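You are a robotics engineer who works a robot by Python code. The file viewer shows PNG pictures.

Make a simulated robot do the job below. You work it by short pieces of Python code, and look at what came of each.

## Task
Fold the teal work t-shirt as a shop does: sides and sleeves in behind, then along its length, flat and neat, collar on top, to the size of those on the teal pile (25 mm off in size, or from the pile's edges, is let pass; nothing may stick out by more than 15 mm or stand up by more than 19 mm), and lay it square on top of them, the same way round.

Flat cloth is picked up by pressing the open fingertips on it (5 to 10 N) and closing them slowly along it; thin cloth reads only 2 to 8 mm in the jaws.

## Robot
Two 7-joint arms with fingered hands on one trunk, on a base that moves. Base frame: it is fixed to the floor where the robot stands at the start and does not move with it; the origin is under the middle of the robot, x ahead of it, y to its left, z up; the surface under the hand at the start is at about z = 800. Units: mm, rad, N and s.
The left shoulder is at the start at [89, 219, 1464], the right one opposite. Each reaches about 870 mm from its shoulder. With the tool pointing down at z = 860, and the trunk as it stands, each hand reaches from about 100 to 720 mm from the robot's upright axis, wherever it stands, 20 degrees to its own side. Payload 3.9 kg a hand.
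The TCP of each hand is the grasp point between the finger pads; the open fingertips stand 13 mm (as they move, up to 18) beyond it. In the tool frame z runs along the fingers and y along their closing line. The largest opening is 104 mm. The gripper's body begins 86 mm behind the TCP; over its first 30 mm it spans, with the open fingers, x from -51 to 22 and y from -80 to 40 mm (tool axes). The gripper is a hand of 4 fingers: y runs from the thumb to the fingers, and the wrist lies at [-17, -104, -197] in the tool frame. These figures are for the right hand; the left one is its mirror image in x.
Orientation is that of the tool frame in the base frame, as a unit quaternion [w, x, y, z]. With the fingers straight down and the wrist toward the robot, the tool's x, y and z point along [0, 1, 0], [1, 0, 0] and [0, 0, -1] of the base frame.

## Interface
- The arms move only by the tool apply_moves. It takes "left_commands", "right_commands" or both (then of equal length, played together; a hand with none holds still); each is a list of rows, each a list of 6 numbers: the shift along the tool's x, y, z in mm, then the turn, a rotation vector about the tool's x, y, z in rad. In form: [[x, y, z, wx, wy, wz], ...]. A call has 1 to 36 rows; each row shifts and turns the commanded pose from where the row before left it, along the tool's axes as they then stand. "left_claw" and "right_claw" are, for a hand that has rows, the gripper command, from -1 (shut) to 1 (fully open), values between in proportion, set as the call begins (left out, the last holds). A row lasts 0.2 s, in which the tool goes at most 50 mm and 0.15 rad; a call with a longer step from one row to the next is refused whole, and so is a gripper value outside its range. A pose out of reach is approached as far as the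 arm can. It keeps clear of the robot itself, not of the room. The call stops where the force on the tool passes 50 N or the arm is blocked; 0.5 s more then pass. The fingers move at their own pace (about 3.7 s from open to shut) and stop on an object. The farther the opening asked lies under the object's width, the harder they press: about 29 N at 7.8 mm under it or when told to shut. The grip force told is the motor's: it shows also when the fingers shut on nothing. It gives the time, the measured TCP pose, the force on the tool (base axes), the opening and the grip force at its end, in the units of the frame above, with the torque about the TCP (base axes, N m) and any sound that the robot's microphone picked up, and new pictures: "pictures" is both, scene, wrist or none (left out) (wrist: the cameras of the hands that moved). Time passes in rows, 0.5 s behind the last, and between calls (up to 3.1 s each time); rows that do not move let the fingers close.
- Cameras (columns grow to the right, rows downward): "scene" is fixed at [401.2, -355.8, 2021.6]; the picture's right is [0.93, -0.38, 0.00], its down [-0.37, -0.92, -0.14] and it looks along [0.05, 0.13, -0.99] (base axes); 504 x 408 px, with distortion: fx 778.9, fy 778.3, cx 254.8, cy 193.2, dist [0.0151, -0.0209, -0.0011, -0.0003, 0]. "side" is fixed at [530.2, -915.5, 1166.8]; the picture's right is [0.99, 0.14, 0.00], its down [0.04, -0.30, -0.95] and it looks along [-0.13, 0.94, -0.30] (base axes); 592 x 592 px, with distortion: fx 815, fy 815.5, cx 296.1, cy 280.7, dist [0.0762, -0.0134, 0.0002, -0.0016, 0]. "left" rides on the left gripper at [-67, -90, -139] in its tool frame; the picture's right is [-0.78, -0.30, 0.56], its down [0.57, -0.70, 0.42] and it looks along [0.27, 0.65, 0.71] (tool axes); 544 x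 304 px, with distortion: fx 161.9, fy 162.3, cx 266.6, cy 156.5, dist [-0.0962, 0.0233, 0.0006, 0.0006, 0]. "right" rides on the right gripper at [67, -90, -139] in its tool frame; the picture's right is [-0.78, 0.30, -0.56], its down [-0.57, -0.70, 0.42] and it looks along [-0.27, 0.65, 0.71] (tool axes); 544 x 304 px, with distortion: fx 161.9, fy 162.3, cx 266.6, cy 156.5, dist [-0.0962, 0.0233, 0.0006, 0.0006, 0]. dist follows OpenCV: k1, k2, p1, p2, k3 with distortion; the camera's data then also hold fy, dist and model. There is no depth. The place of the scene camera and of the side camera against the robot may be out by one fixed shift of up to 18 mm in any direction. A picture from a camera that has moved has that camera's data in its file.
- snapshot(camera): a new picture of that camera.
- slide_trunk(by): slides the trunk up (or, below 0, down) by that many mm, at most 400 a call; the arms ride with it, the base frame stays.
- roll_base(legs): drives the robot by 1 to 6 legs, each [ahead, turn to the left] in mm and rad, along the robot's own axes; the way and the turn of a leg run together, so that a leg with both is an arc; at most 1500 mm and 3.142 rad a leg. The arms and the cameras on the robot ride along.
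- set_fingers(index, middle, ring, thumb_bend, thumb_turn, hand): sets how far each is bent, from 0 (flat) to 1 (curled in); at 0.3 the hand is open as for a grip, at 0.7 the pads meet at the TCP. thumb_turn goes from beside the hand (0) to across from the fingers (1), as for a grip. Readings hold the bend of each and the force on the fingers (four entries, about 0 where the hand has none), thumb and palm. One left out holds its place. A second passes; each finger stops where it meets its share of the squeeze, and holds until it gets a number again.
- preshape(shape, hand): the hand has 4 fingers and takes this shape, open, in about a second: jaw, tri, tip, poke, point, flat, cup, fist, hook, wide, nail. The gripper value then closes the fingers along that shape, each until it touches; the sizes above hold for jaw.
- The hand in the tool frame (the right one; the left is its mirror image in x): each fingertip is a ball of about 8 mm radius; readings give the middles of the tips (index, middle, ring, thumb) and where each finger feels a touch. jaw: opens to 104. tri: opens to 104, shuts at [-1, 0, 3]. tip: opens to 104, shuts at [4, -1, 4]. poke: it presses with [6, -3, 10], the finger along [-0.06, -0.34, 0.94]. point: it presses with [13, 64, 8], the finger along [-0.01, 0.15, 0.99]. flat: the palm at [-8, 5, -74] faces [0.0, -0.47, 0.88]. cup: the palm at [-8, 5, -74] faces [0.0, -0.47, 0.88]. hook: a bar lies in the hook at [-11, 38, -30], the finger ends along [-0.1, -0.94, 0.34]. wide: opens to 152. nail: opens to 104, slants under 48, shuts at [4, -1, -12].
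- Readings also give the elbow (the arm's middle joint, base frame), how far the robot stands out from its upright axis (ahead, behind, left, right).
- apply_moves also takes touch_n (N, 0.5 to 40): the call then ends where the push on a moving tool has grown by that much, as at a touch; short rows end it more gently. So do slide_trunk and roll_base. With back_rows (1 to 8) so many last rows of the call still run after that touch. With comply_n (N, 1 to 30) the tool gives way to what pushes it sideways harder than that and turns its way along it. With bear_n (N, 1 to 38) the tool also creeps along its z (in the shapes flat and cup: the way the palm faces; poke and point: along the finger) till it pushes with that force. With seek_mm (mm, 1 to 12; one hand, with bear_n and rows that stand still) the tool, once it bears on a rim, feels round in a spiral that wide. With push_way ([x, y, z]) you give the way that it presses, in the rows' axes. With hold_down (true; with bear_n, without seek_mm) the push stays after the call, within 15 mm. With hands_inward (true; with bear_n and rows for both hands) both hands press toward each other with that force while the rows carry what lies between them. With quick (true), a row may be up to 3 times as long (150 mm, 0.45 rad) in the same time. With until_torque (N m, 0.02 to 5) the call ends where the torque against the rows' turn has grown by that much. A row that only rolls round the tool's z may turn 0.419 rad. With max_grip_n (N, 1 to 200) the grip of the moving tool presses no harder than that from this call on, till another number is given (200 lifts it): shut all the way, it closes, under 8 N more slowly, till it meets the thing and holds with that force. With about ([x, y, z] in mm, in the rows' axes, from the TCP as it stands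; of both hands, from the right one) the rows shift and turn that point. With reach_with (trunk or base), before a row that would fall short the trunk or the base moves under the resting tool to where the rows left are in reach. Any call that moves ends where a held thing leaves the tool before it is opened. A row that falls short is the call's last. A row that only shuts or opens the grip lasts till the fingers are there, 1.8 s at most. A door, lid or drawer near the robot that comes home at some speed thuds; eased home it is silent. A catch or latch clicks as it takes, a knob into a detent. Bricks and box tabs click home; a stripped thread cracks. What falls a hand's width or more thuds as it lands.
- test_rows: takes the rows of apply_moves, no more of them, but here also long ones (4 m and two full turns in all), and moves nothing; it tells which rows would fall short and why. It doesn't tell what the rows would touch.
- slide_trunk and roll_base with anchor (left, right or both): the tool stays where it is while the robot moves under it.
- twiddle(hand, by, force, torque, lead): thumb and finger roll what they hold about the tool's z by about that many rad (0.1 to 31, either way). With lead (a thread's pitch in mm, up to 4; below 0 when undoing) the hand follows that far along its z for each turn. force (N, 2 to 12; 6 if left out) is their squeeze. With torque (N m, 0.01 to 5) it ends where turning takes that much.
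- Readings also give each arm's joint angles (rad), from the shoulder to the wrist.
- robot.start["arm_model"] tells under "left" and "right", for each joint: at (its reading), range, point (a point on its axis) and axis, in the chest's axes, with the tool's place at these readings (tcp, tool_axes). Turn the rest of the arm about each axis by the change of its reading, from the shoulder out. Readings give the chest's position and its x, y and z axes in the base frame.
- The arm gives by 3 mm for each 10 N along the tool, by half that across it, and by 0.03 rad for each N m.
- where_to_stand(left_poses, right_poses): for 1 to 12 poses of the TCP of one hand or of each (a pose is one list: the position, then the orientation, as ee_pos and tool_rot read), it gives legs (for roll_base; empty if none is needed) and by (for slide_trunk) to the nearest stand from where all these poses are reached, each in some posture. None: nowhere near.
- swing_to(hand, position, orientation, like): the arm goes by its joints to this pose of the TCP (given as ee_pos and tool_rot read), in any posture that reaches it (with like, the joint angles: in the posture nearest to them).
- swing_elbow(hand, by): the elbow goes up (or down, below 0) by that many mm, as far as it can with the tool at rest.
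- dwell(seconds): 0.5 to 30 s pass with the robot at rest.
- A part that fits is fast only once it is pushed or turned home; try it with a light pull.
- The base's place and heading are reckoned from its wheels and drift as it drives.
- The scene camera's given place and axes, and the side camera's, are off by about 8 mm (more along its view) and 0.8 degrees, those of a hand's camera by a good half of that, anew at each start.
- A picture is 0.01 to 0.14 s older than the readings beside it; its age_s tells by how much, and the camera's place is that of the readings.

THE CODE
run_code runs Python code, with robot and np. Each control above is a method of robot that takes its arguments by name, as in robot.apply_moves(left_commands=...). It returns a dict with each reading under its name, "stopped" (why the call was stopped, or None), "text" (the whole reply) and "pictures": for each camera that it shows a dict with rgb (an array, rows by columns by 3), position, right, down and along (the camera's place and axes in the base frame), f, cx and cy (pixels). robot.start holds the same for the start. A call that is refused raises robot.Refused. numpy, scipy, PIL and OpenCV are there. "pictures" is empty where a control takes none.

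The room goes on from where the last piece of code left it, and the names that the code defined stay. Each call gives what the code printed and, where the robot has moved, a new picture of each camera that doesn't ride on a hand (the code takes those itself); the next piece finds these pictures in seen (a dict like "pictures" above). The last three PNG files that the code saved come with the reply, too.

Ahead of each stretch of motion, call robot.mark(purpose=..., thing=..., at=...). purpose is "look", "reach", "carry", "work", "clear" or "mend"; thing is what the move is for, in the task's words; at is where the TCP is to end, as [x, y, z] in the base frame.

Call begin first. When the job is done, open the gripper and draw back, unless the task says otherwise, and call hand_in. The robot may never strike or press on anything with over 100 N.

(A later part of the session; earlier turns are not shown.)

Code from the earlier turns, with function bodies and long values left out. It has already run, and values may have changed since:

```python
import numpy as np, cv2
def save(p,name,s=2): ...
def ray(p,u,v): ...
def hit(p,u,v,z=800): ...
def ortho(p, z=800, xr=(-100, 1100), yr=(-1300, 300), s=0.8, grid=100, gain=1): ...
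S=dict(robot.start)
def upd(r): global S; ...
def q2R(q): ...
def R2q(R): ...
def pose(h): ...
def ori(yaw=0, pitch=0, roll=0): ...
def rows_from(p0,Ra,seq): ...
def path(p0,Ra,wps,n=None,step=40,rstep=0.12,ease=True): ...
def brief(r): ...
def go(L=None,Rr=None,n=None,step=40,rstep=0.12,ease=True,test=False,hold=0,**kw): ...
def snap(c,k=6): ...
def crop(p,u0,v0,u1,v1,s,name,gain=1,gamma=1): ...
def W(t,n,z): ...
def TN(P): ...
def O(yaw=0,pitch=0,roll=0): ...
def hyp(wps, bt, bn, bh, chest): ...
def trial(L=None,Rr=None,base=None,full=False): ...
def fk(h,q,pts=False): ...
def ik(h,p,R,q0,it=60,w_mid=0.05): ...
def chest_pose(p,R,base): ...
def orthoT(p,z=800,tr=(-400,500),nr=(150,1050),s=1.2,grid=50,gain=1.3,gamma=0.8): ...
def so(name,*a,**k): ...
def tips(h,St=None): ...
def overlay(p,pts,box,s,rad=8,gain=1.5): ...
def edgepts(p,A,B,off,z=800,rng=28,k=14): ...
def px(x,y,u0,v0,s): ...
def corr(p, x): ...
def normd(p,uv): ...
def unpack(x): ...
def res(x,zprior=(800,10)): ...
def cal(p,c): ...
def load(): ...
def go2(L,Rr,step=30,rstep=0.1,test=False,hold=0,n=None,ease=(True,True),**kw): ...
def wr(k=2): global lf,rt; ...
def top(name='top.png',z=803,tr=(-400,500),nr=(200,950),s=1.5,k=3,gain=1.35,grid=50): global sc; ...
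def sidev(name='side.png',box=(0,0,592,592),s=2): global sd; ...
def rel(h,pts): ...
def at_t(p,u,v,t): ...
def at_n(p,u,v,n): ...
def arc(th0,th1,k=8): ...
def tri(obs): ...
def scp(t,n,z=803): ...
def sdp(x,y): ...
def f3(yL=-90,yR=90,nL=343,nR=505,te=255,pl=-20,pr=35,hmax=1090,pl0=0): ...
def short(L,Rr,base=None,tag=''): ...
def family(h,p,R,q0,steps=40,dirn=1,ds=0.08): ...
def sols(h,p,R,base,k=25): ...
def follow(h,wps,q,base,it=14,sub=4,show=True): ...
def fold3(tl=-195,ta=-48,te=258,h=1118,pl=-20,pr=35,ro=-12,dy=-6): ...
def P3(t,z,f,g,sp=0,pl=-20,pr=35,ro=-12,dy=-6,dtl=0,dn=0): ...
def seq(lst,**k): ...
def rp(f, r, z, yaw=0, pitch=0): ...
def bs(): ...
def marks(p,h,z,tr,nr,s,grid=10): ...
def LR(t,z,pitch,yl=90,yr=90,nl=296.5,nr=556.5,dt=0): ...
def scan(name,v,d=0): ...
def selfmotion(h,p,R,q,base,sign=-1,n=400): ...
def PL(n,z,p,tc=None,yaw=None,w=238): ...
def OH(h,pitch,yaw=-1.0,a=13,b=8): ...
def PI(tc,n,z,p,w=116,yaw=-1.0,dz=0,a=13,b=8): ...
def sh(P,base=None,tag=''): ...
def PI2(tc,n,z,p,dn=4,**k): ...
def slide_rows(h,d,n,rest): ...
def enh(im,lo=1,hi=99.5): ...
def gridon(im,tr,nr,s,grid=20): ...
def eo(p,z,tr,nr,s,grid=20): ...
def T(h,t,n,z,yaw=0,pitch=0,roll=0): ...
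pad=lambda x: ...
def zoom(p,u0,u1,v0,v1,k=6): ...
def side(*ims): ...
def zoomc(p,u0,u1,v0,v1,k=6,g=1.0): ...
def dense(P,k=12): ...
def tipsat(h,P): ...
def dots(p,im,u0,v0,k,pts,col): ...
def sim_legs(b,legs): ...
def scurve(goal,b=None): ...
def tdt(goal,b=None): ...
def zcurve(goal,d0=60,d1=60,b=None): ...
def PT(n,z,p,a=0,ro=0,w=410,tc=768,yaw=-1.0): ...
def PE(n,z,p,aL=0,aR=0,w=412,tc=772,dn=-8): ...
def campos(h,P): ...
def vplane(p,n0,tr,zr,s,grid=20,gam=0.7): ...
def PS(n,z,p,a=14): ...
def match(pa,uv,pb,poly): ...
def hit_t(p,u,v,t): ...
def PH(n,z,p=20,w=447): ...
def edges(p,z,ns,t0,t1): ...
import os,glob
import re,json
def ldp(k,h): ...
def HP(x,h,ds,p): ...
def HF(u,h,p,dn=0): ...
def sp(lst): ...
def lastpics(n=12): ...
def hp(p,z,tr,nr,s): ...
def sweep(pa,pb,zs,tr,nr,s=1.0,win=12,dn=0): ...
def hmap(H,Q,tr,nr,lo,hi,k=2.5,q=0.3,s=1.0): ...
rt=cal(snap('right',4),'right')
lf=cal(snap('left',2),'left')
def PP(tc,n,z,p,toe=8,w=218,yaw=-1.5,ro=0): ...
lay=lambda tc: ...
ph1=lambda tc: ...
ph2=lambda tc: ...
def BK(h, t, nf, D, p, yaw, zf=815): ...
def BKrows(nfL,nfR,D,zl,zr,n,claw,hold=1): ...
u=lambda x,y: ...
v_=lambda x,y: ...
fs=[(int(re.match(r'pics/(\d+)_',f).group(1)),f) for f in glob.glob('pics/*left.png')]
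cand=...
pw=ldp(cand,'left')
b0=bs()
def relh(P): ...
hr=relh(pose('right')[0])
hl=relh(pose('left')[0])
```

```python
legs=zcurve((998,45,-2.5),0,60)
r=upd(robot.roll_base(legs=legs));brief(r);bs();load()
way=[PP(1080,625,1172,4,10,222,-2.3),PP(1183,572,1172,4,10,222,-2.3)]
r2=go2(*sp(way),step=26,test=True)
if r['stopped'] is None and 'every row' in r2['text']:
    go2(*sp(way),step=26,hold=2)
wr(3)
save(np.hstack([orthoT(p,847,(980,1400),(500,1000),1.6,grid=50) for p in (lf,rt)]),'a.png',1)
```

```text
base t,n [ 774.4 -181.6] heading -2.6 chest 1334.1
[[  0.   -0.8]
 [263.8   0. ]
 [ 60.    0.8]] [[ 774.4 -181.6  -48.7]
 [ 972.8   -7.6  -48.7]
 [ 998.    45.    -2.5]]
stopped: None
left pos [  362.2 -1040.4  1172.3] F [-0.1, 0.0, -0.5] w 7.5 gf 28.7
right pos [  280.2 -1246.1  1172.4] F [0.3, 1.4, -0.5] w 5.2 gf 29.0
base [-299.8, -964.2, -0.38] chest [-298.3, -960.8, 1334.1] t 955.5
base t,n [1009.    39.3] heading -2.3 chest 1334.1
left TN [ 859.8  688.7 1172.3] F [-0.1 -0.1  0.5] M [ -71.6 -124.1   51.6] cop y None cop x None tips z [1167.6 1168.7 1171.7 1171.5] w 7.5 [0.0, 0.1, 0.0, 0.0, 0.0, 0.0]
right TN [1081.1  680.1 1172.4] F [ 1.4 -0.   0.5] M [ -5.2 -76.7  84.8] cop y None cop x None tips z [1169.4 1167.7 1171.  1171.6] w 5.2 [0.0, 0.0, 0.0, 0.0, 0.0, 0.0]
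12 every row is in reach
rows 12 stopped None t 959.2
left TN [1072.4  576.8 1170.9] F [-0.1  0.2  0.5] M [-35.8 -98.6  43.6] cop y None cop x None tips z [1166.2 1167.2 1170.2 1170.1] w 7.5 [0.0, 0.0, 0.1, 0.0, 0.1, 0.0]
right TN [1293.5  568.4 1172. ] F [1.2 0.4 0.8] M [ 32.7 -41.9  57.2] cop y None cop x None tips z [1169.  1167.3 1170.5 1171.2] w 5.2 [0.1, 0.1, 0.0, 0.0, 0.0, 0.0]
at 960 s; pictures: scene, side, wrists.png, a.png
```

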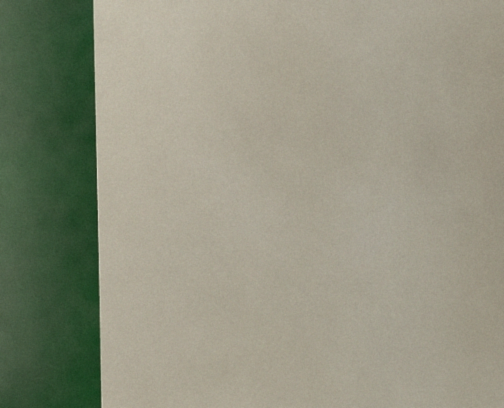

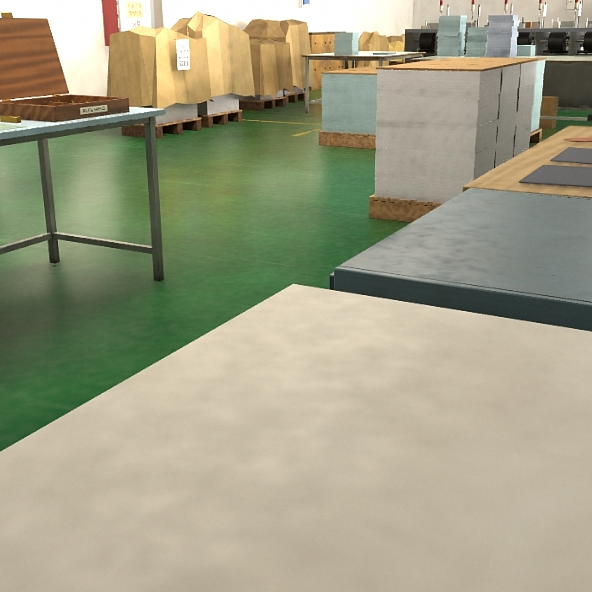

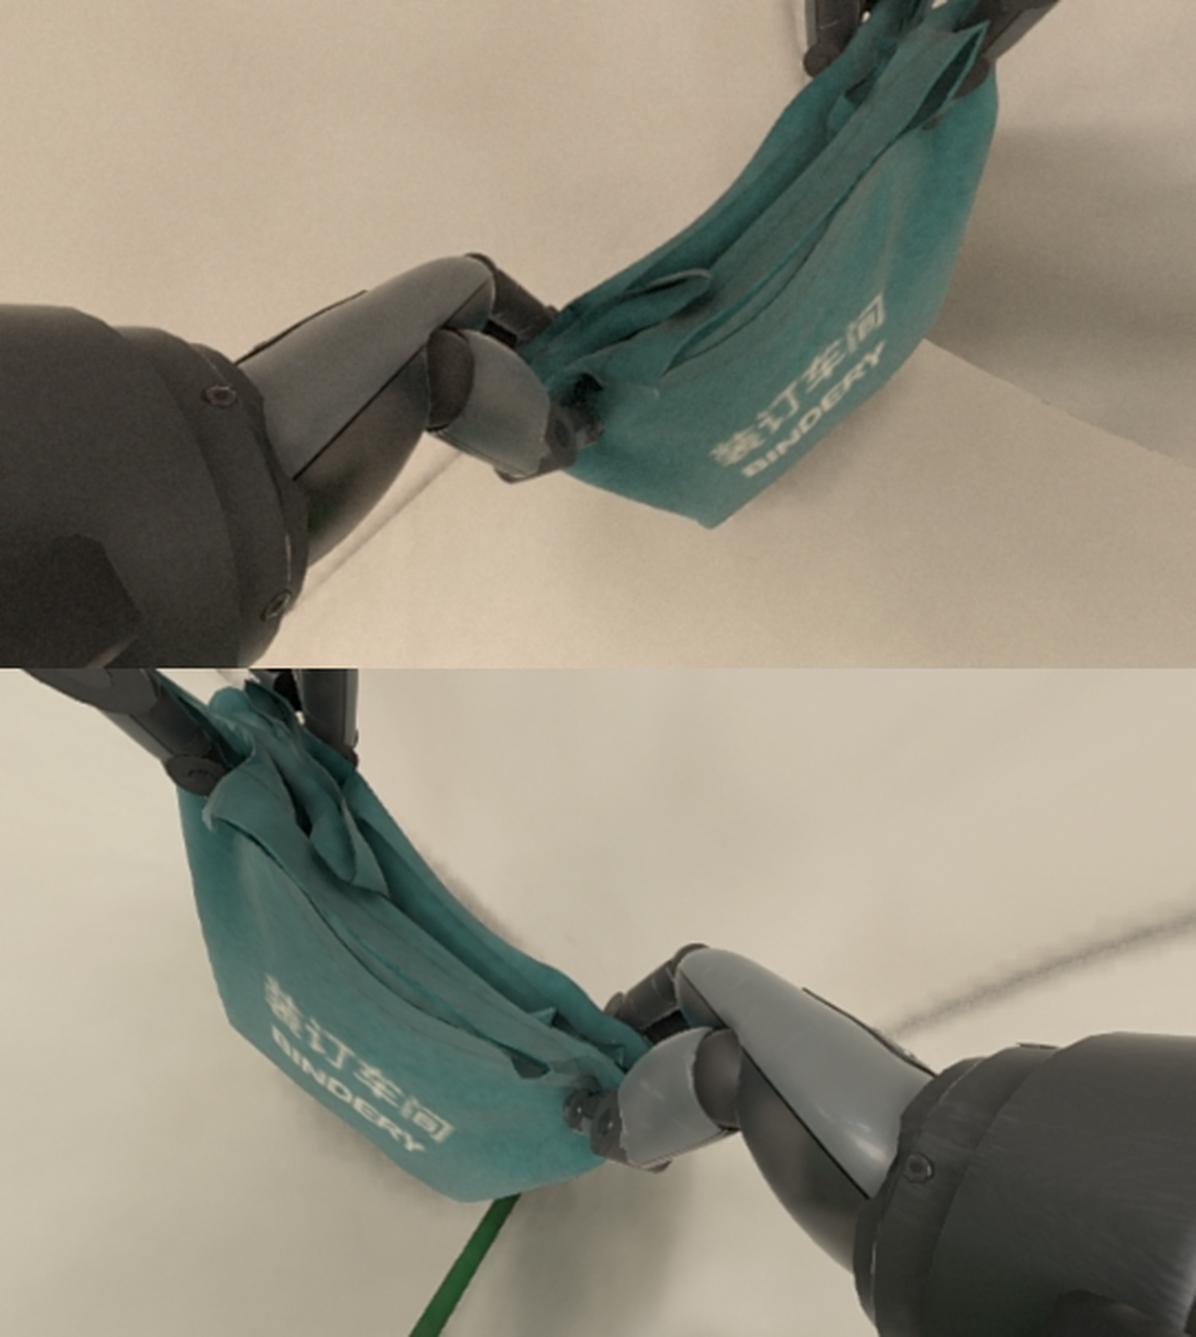

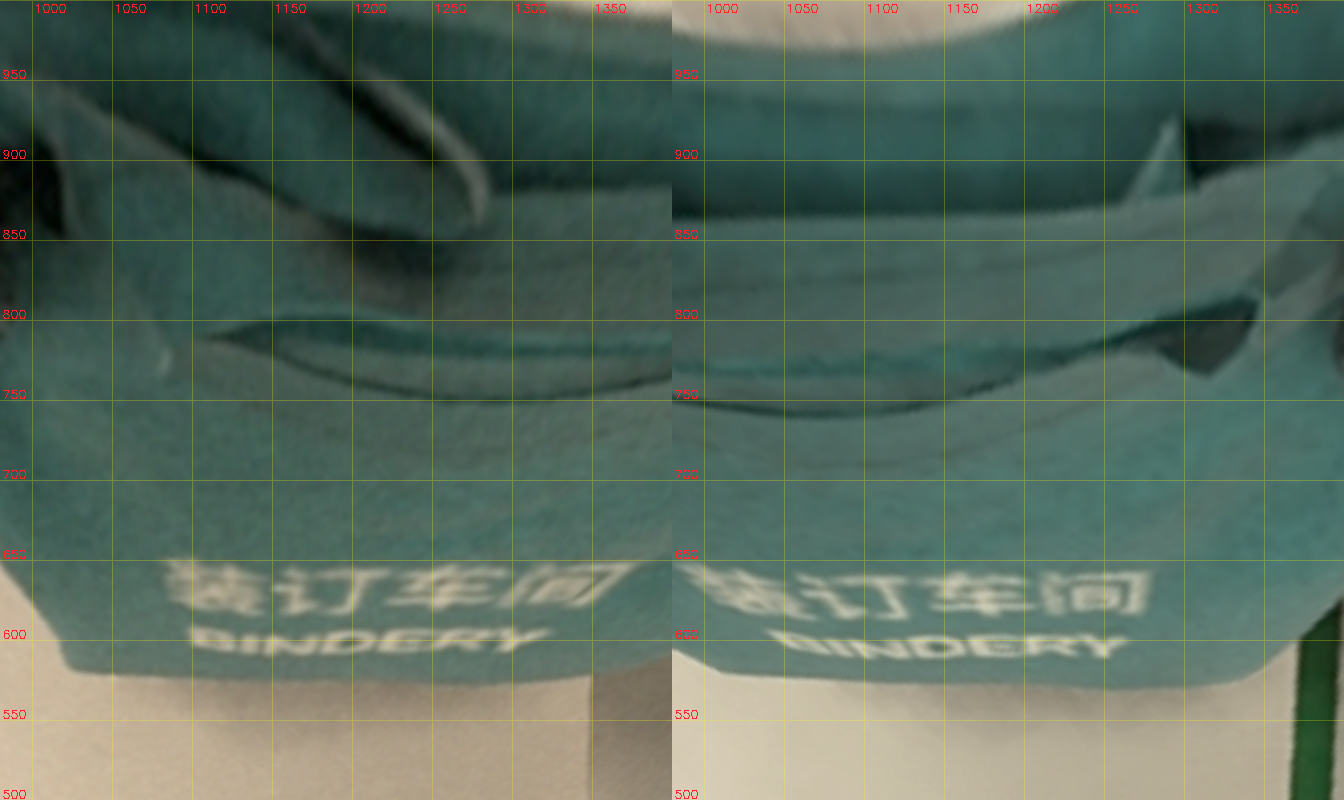

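```python
lastpics(14)
fsl=sorted(int(re.match(r'pics/(\d+)_',f).group(1)) for f in glob.glob('pics/*left.png'));fsr=sorted(int(re.match(r'pics/(\d+)_',f).group(1)) for f in glob.glob('pics/*right.png'))
lf0=ldp(fsl[-4],'left');rt0=ldp(fsr[-4],'right');print(TN(lf0['position']).round(0),TN(rt0['position']).round(0))
tr2,nr2=(300,1500),(200,1100)
a=np.hstack([orthoT(p,800,tr2,nr2,0.7,grid=100) for p in (lf0,rt0)]);b=np.hstack([orthoT(p,800,tr2,nr2,0.7,grid=100) for p in (lf,rt)])
save(np.vstack([a,b]),'a.png',1)
```

```text
pics/2465_left.png [666. 182. 984.]
pics/2466_left.png [666. 182. 984.]
pics/2467_right.png [782. 177. 984.]
pics/2468_right.png [782. 177. 984.]
pics/2476_left.png [ 674.  359. 1305.]
pics/2477_left.png [ 674.  360. 1305.]
pics/2478_right.png [ 794.  356. 1304.]
pics/2479_right.png [ 794.  356. 1304.]
pics/2484_left.png [1116.  466. 1305.]
pics/2485_left.png [1116.  466. 1305.]
pics/2486_left.png [1116.  466. 1305.]
pics/2487_right.png [1240.  462. 1304.]
pics/2488_right.png [1240.  462. 1304.]
pics/2489_right.png [1240.  462. 1304.]
[ 673.  359. 1307.] [ 791.  357. 1311.]
at 960 s; pictures: a.png
```

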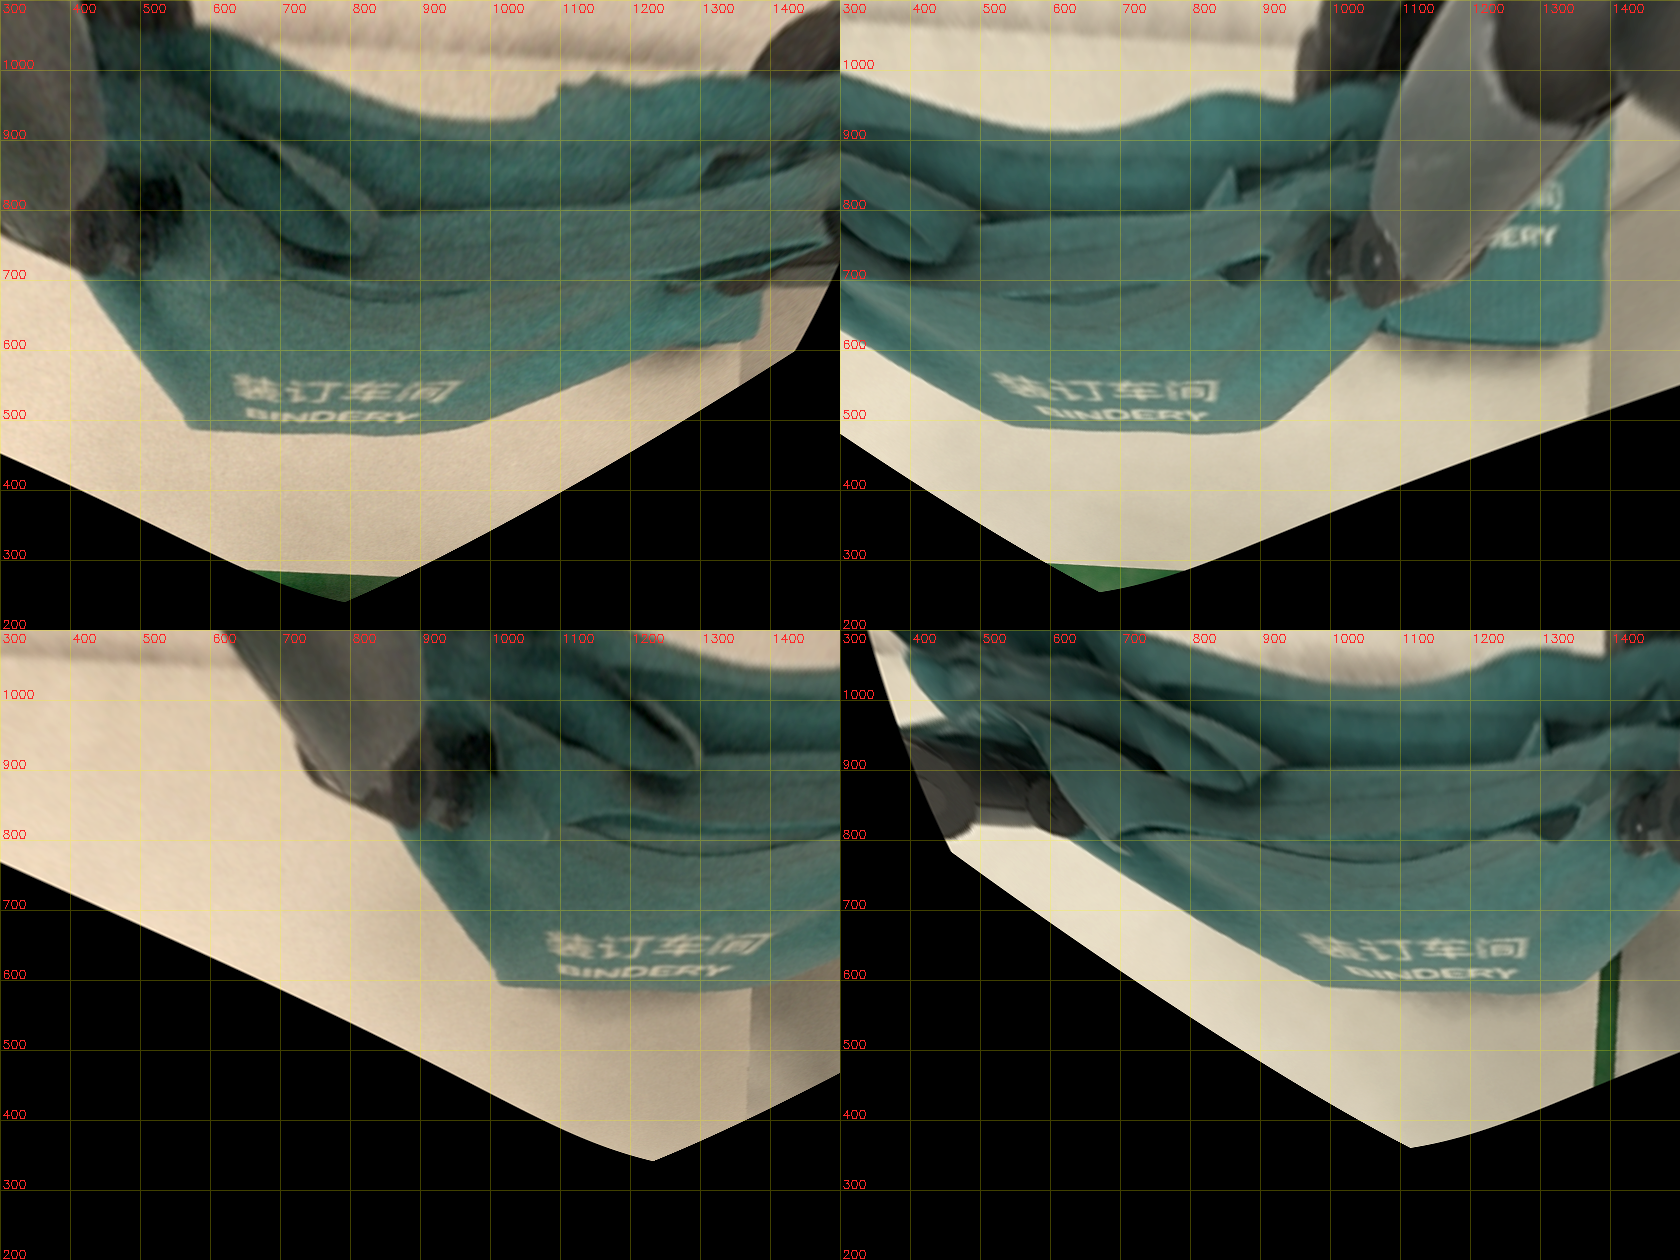

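```python
way=[PP(1198,612,1150,3,10,222,-2.3)]
r2=go2(*sp(way),step=14,test=True)
if 'every row' in r2['text']:
    go2(*sp(way),step=14,hold=3)
wr(3)
save(np.hstack([eo(p,847,(980,1400),(520,720),2,grid=50) for p in (lf,rt)]),'a.png',1)
```

```text
6 every row is in reach
rows 6 stopped None t 962.2
left TN [1086.8  616.6 1150.8] F [-0.  -0.   0.6] M [ -79.6 -130.3   52.8] cop y None cop x None tips z [1145.8 1147.  1150.2 1150.1] w 7.5 [0.0, 0.0, 0.0, 0.0, 0.1, 0.0]
right TN [1308.8  606.9 1150. ] F [1.4 0.4 0.6] M [ 46.8 -74.1  55.9] cop y None cop x None tips z [1146.8 1145.1 1149.8 1149.3] w 5.0 [0.0, 0.0, 0.0, 0.0, 0.0, 0.1]
at 962 s; pictures: scene, side, wrists.png, a.png
```

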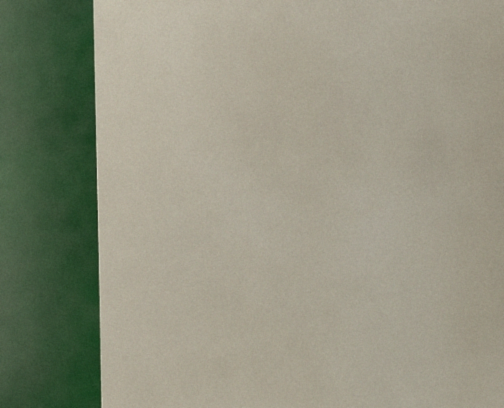

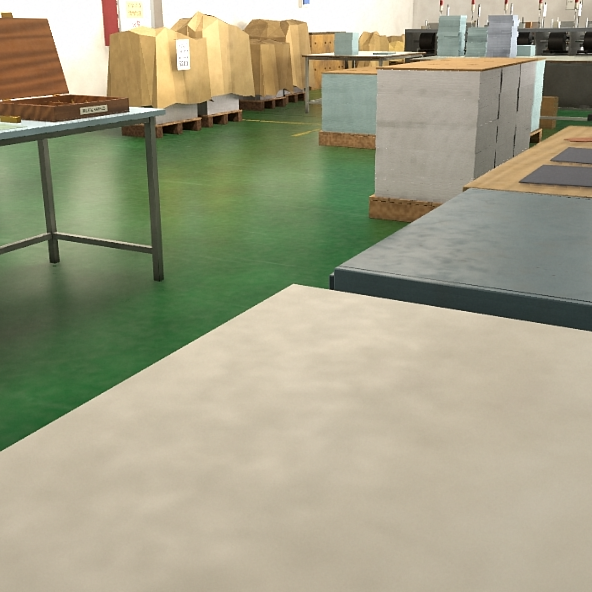

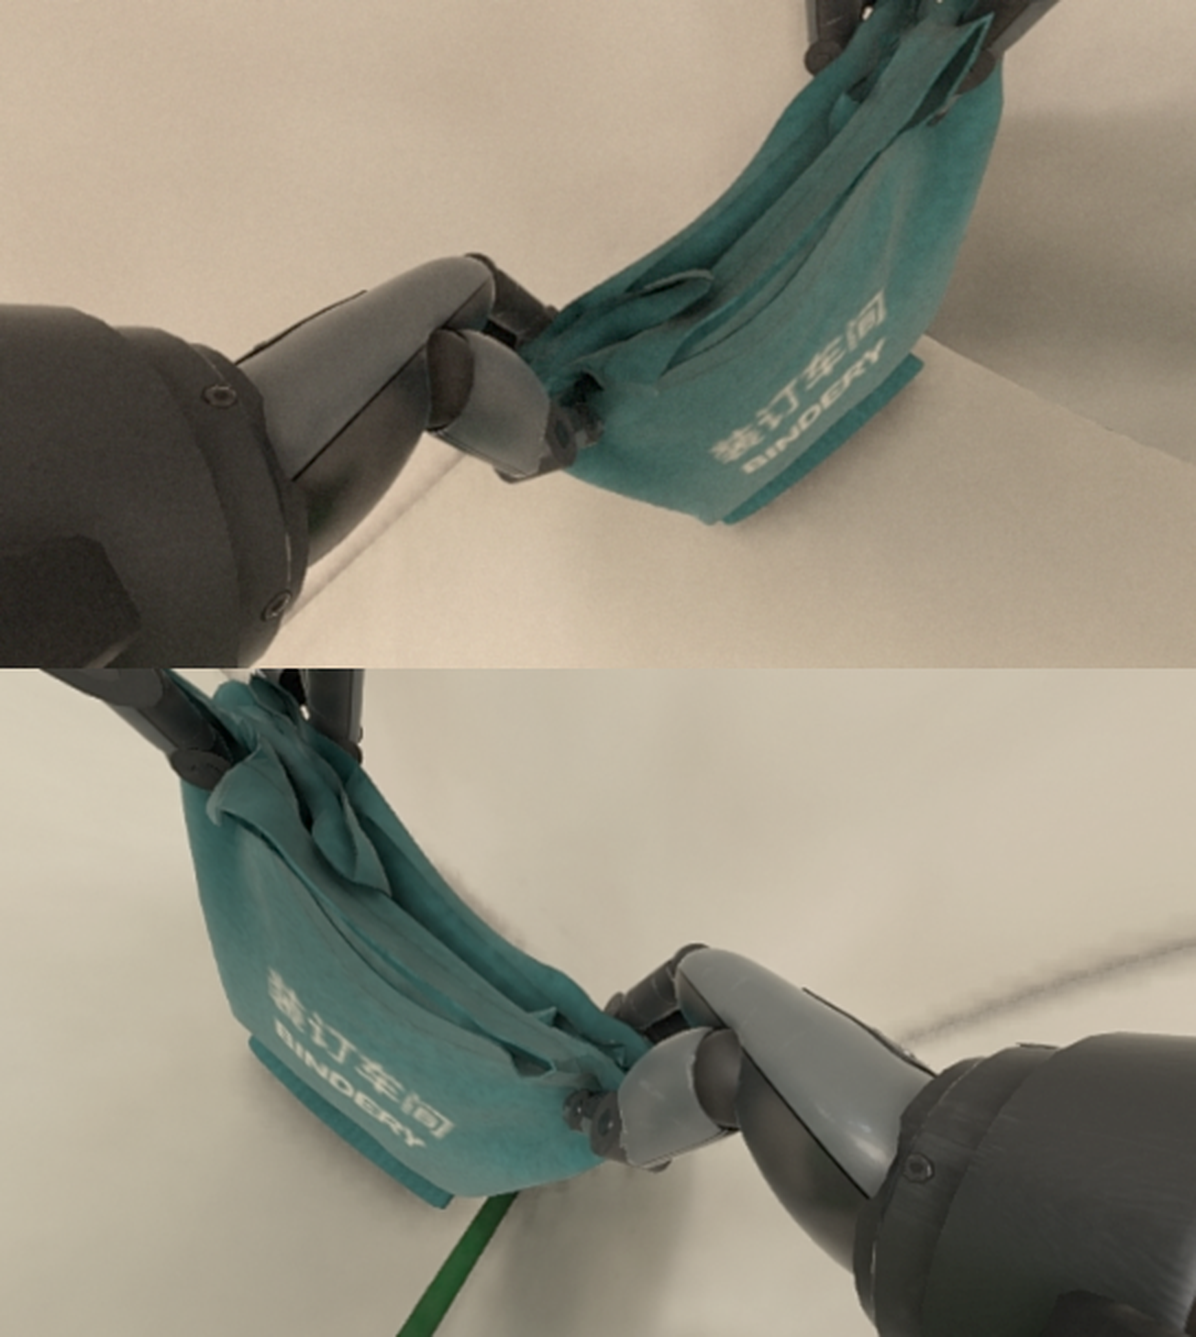

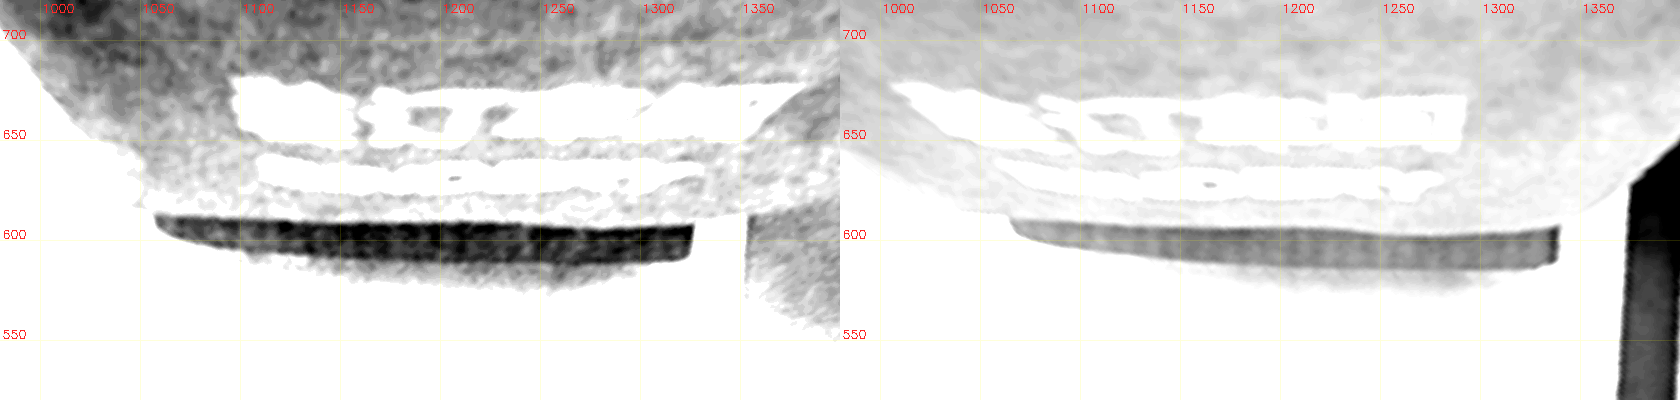

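```python
wr(10)
print(pose('left'),pose('right'))
```

```text
(array([  218.4, -1230.3,  1150.8]), Rotation.from_matrix(array([[ 0.5,  0.8,  0. ],
                            [ 0.8, -0.5, -0. ],
                            [ 0. ,  0.1, -1. ]]))) (array([  135.2, -1436.3,  1150. ]), Rotation.from_matrix(array([[ 0.2,  1. ,  0.1],
                            [ 1. , -0.2, -0. ],
                            [-0. ,  0.1, -1. ]])))
at 962 s; pictures: wrists.png
```

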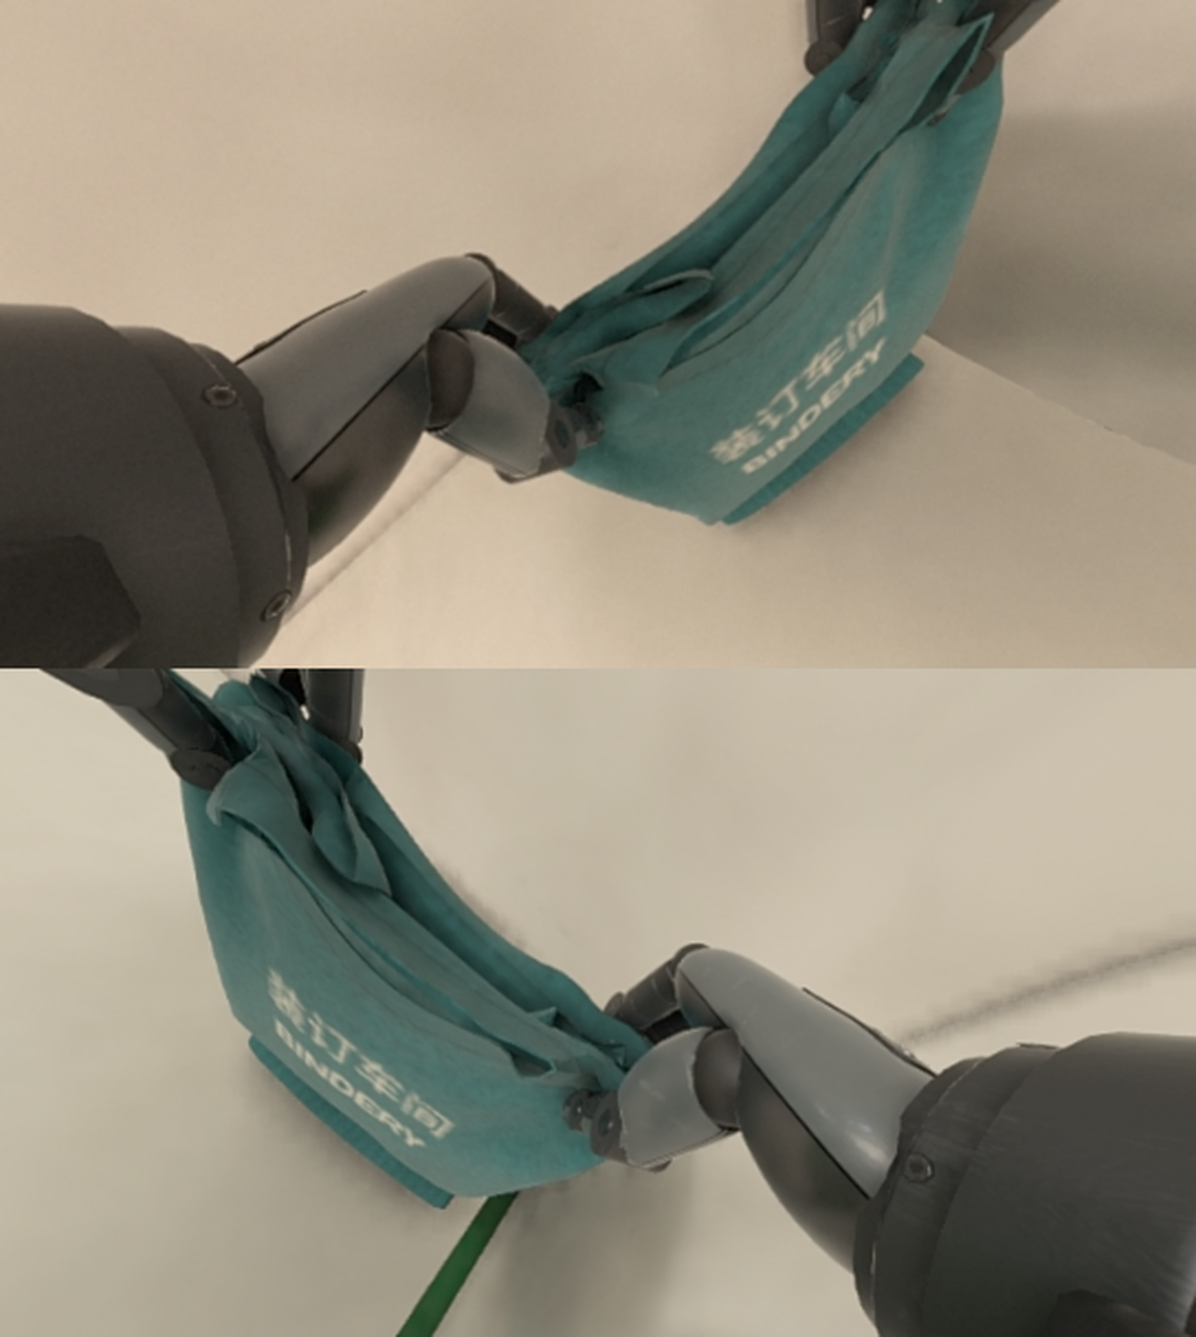

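```python
way=[PP(1197,598,1135,3,10,222,-2.3),PP(1197,596,1112,2,10,222,-2.3)]
r=go2(*sp(way),step=12,test=True)
if 'every row' in r['text']:
    robot.mark(purpose='carry',thing='folded t-shirt onto the teal pile',at=list(W(1200,848,892)))
    go2(*sp(way),step=12,hold=1)
    wr(10)
```

```text
6 every row is in reach
rows 6 stopped None t 963.9
left TN [1086.7  600.3 1111. ] F [-0.2 -0.1  0.2] M [-60.3 -81.4  27.2] cop y None cop x None tips z [1105.9 1106.9 1110.  1110.3] w 7.5 [0.0, 0.0, 0.1, 0.0, 0.0, 0.0]
right TN [1307.9  591.1 1112.7] F [1.3 0.1 0.7] M [-11.9 -60.3  48.2] cop y None cop x None tips z [1109.2 1107.6 1112.5 1112.1] w 5.0 [0.0, 0.0, 0.1, 0.0, 0.0, 0.0]
at 964 s; pictures: scene, side, wrists.png
```

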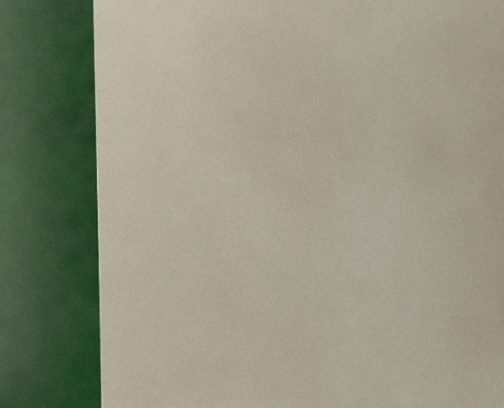

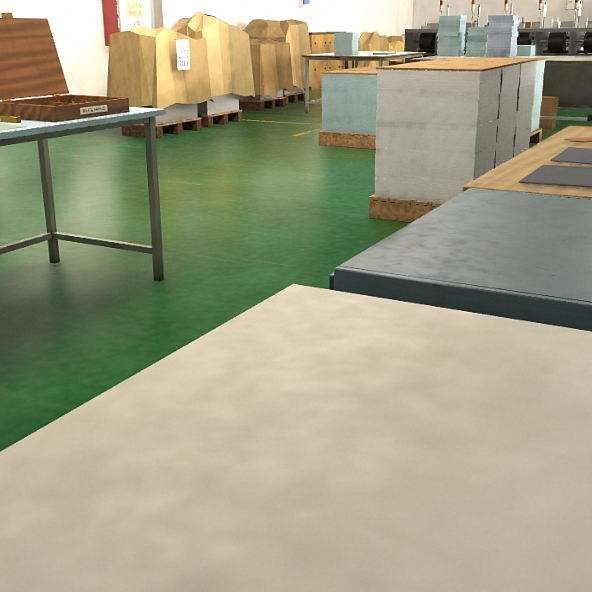

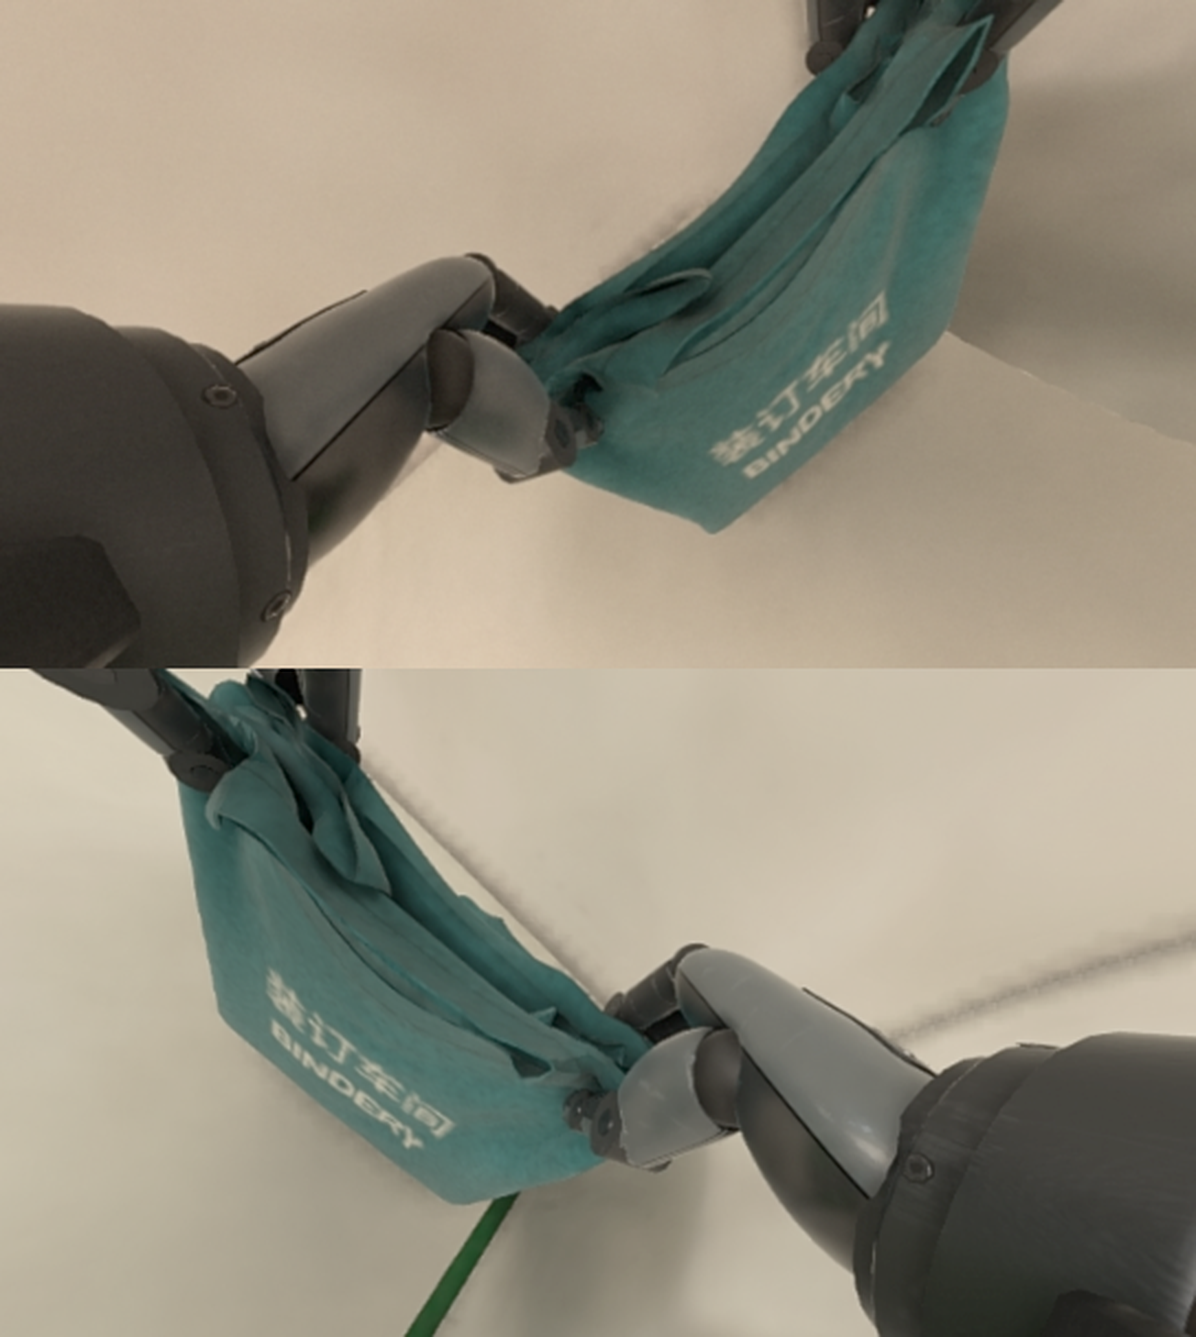

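```python
for a,b in [((713,533),(218,1010)),((950,328),(458,1203))]:
    print(tri([(lf,u(*a)),(rt,v_(*b))]))
for z in (840,850,860,870):
    print(z,[TN(hit(lf,*u(*a),z)).round() for a in [(713,533),(830,430),(950,328)]],[TN(hit(rt,*v_(*a),z)).round() for a in [(218,1010),(340,1110),(458,1203)]])
save(np.vstack([eo(lf,850,(1000,1400),(500,720),2.5),eo(rt,850,(1000,1400),(500,720),2.5)]),'o.png',1)
```

```text
(array([1051.9,  574.3,  863.3]), [0.1, 0.1])
(array([1334.3,  565.9,  878.7]), [0.1, 0.0])
840 [array([1047.,  579.,  840.]), array([1205.,  580.,  840.]), array([1355.,  573.,  840.])] [array([1040.,  579.,  840.]), array([1190.,  578.,  840.]), array([1343.,  574.,  840.])]
850 [array([1049.,  577.,  850.]), array([1203.,  578.,  850.]), array([1350.,  571.,  850.])] [array([1045.,  577.,  850.]), array([1191.,  575.,  850.]), array([1341.,  572.,  850.])]
860 [array([1051.,  575.,  860.]), array([1201.,  575.,  860.]), array([1345.,  569.,  860.])] [array([1050.,  575.,  860.]), array([1193.,  573.,  860.]), array([1338.,  570.,  860.])]
870 [array([1053.,  573.,  870.]), array([1200.,  573.,  870.]), array([1339.,  568.,  870.])] [array([1055.,  573.,  870.]), array([1194.,  571.,  870.]), array([1336.,  568.,  870.])]
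at 964 s; pictures: o.png
```

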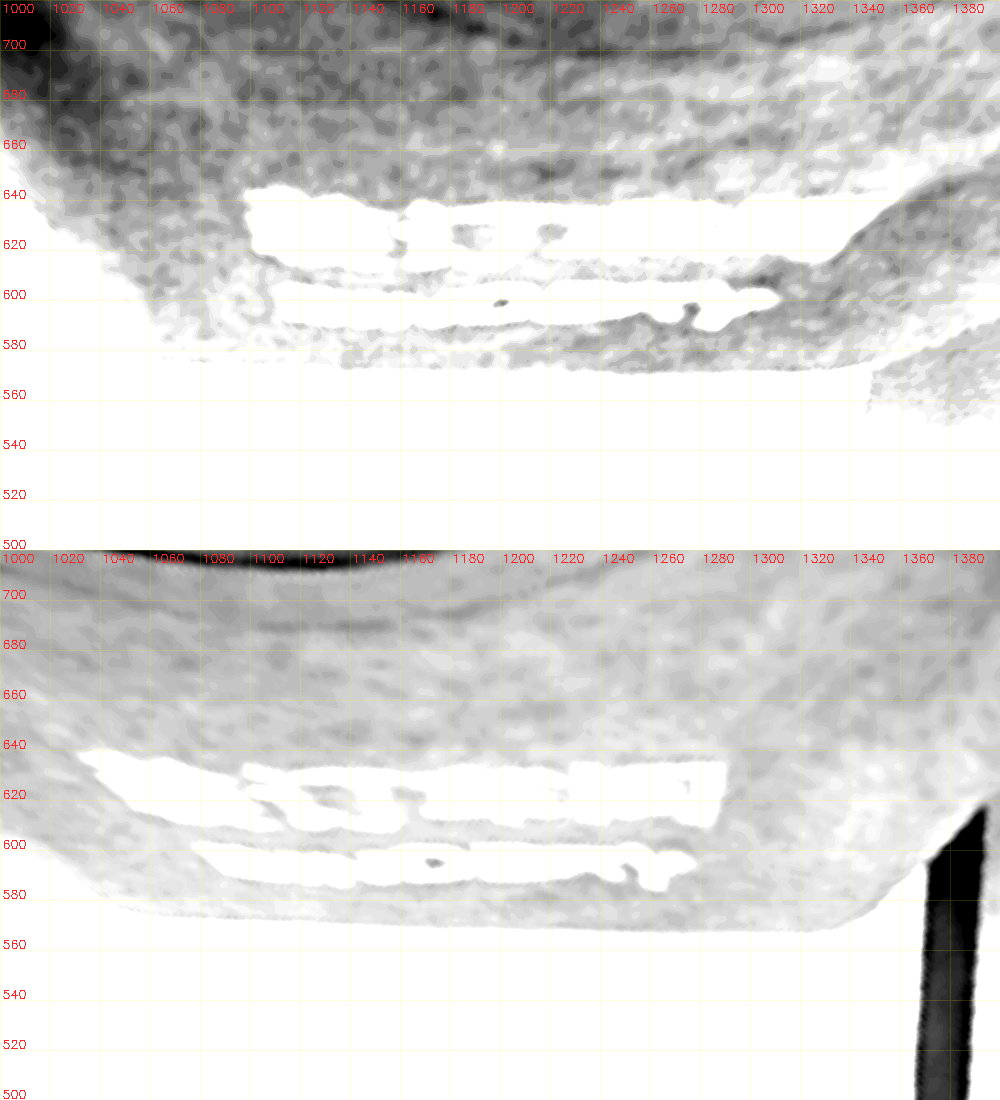

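```python
way=[PP(1198,635,1085,-2,10,222,-2.3),PP(1200,680,1045,-6,10,222,-2.3),PP(1203,748,985,-14,10,222,-2.3)]
r=go2(*sp(way),step=18,test=True)
if 'every row' in r['text']:
    go2(*sp(way),step=18,hold=1)
    wr(10)
```

```text
14 every row is in reach
rows 14 stopped None t 967.9
left TN [1092.3  753.3  986.4] F [-0.1 -0.2  0.3] M [-108.4  -91.9   33. ] cop y None cop x None tips z [978.9 978.1 985.3 987. ] w 7.2 [0.0, 0.0, 0.0, 0.1, 0.0, 0.1]
right TN [1313.4  743.1  984.9] F [1.3 0.2 0.6] M [-30.6 -83.5  61.5] cop y None cop x None tips z [978.  976.5 983.2 986. ] w 5.0 [0.0, 0.0, 0.0, 0.0, 0.0, 0.0]
at 969 s; pictures: scene, side, wrists.png
```

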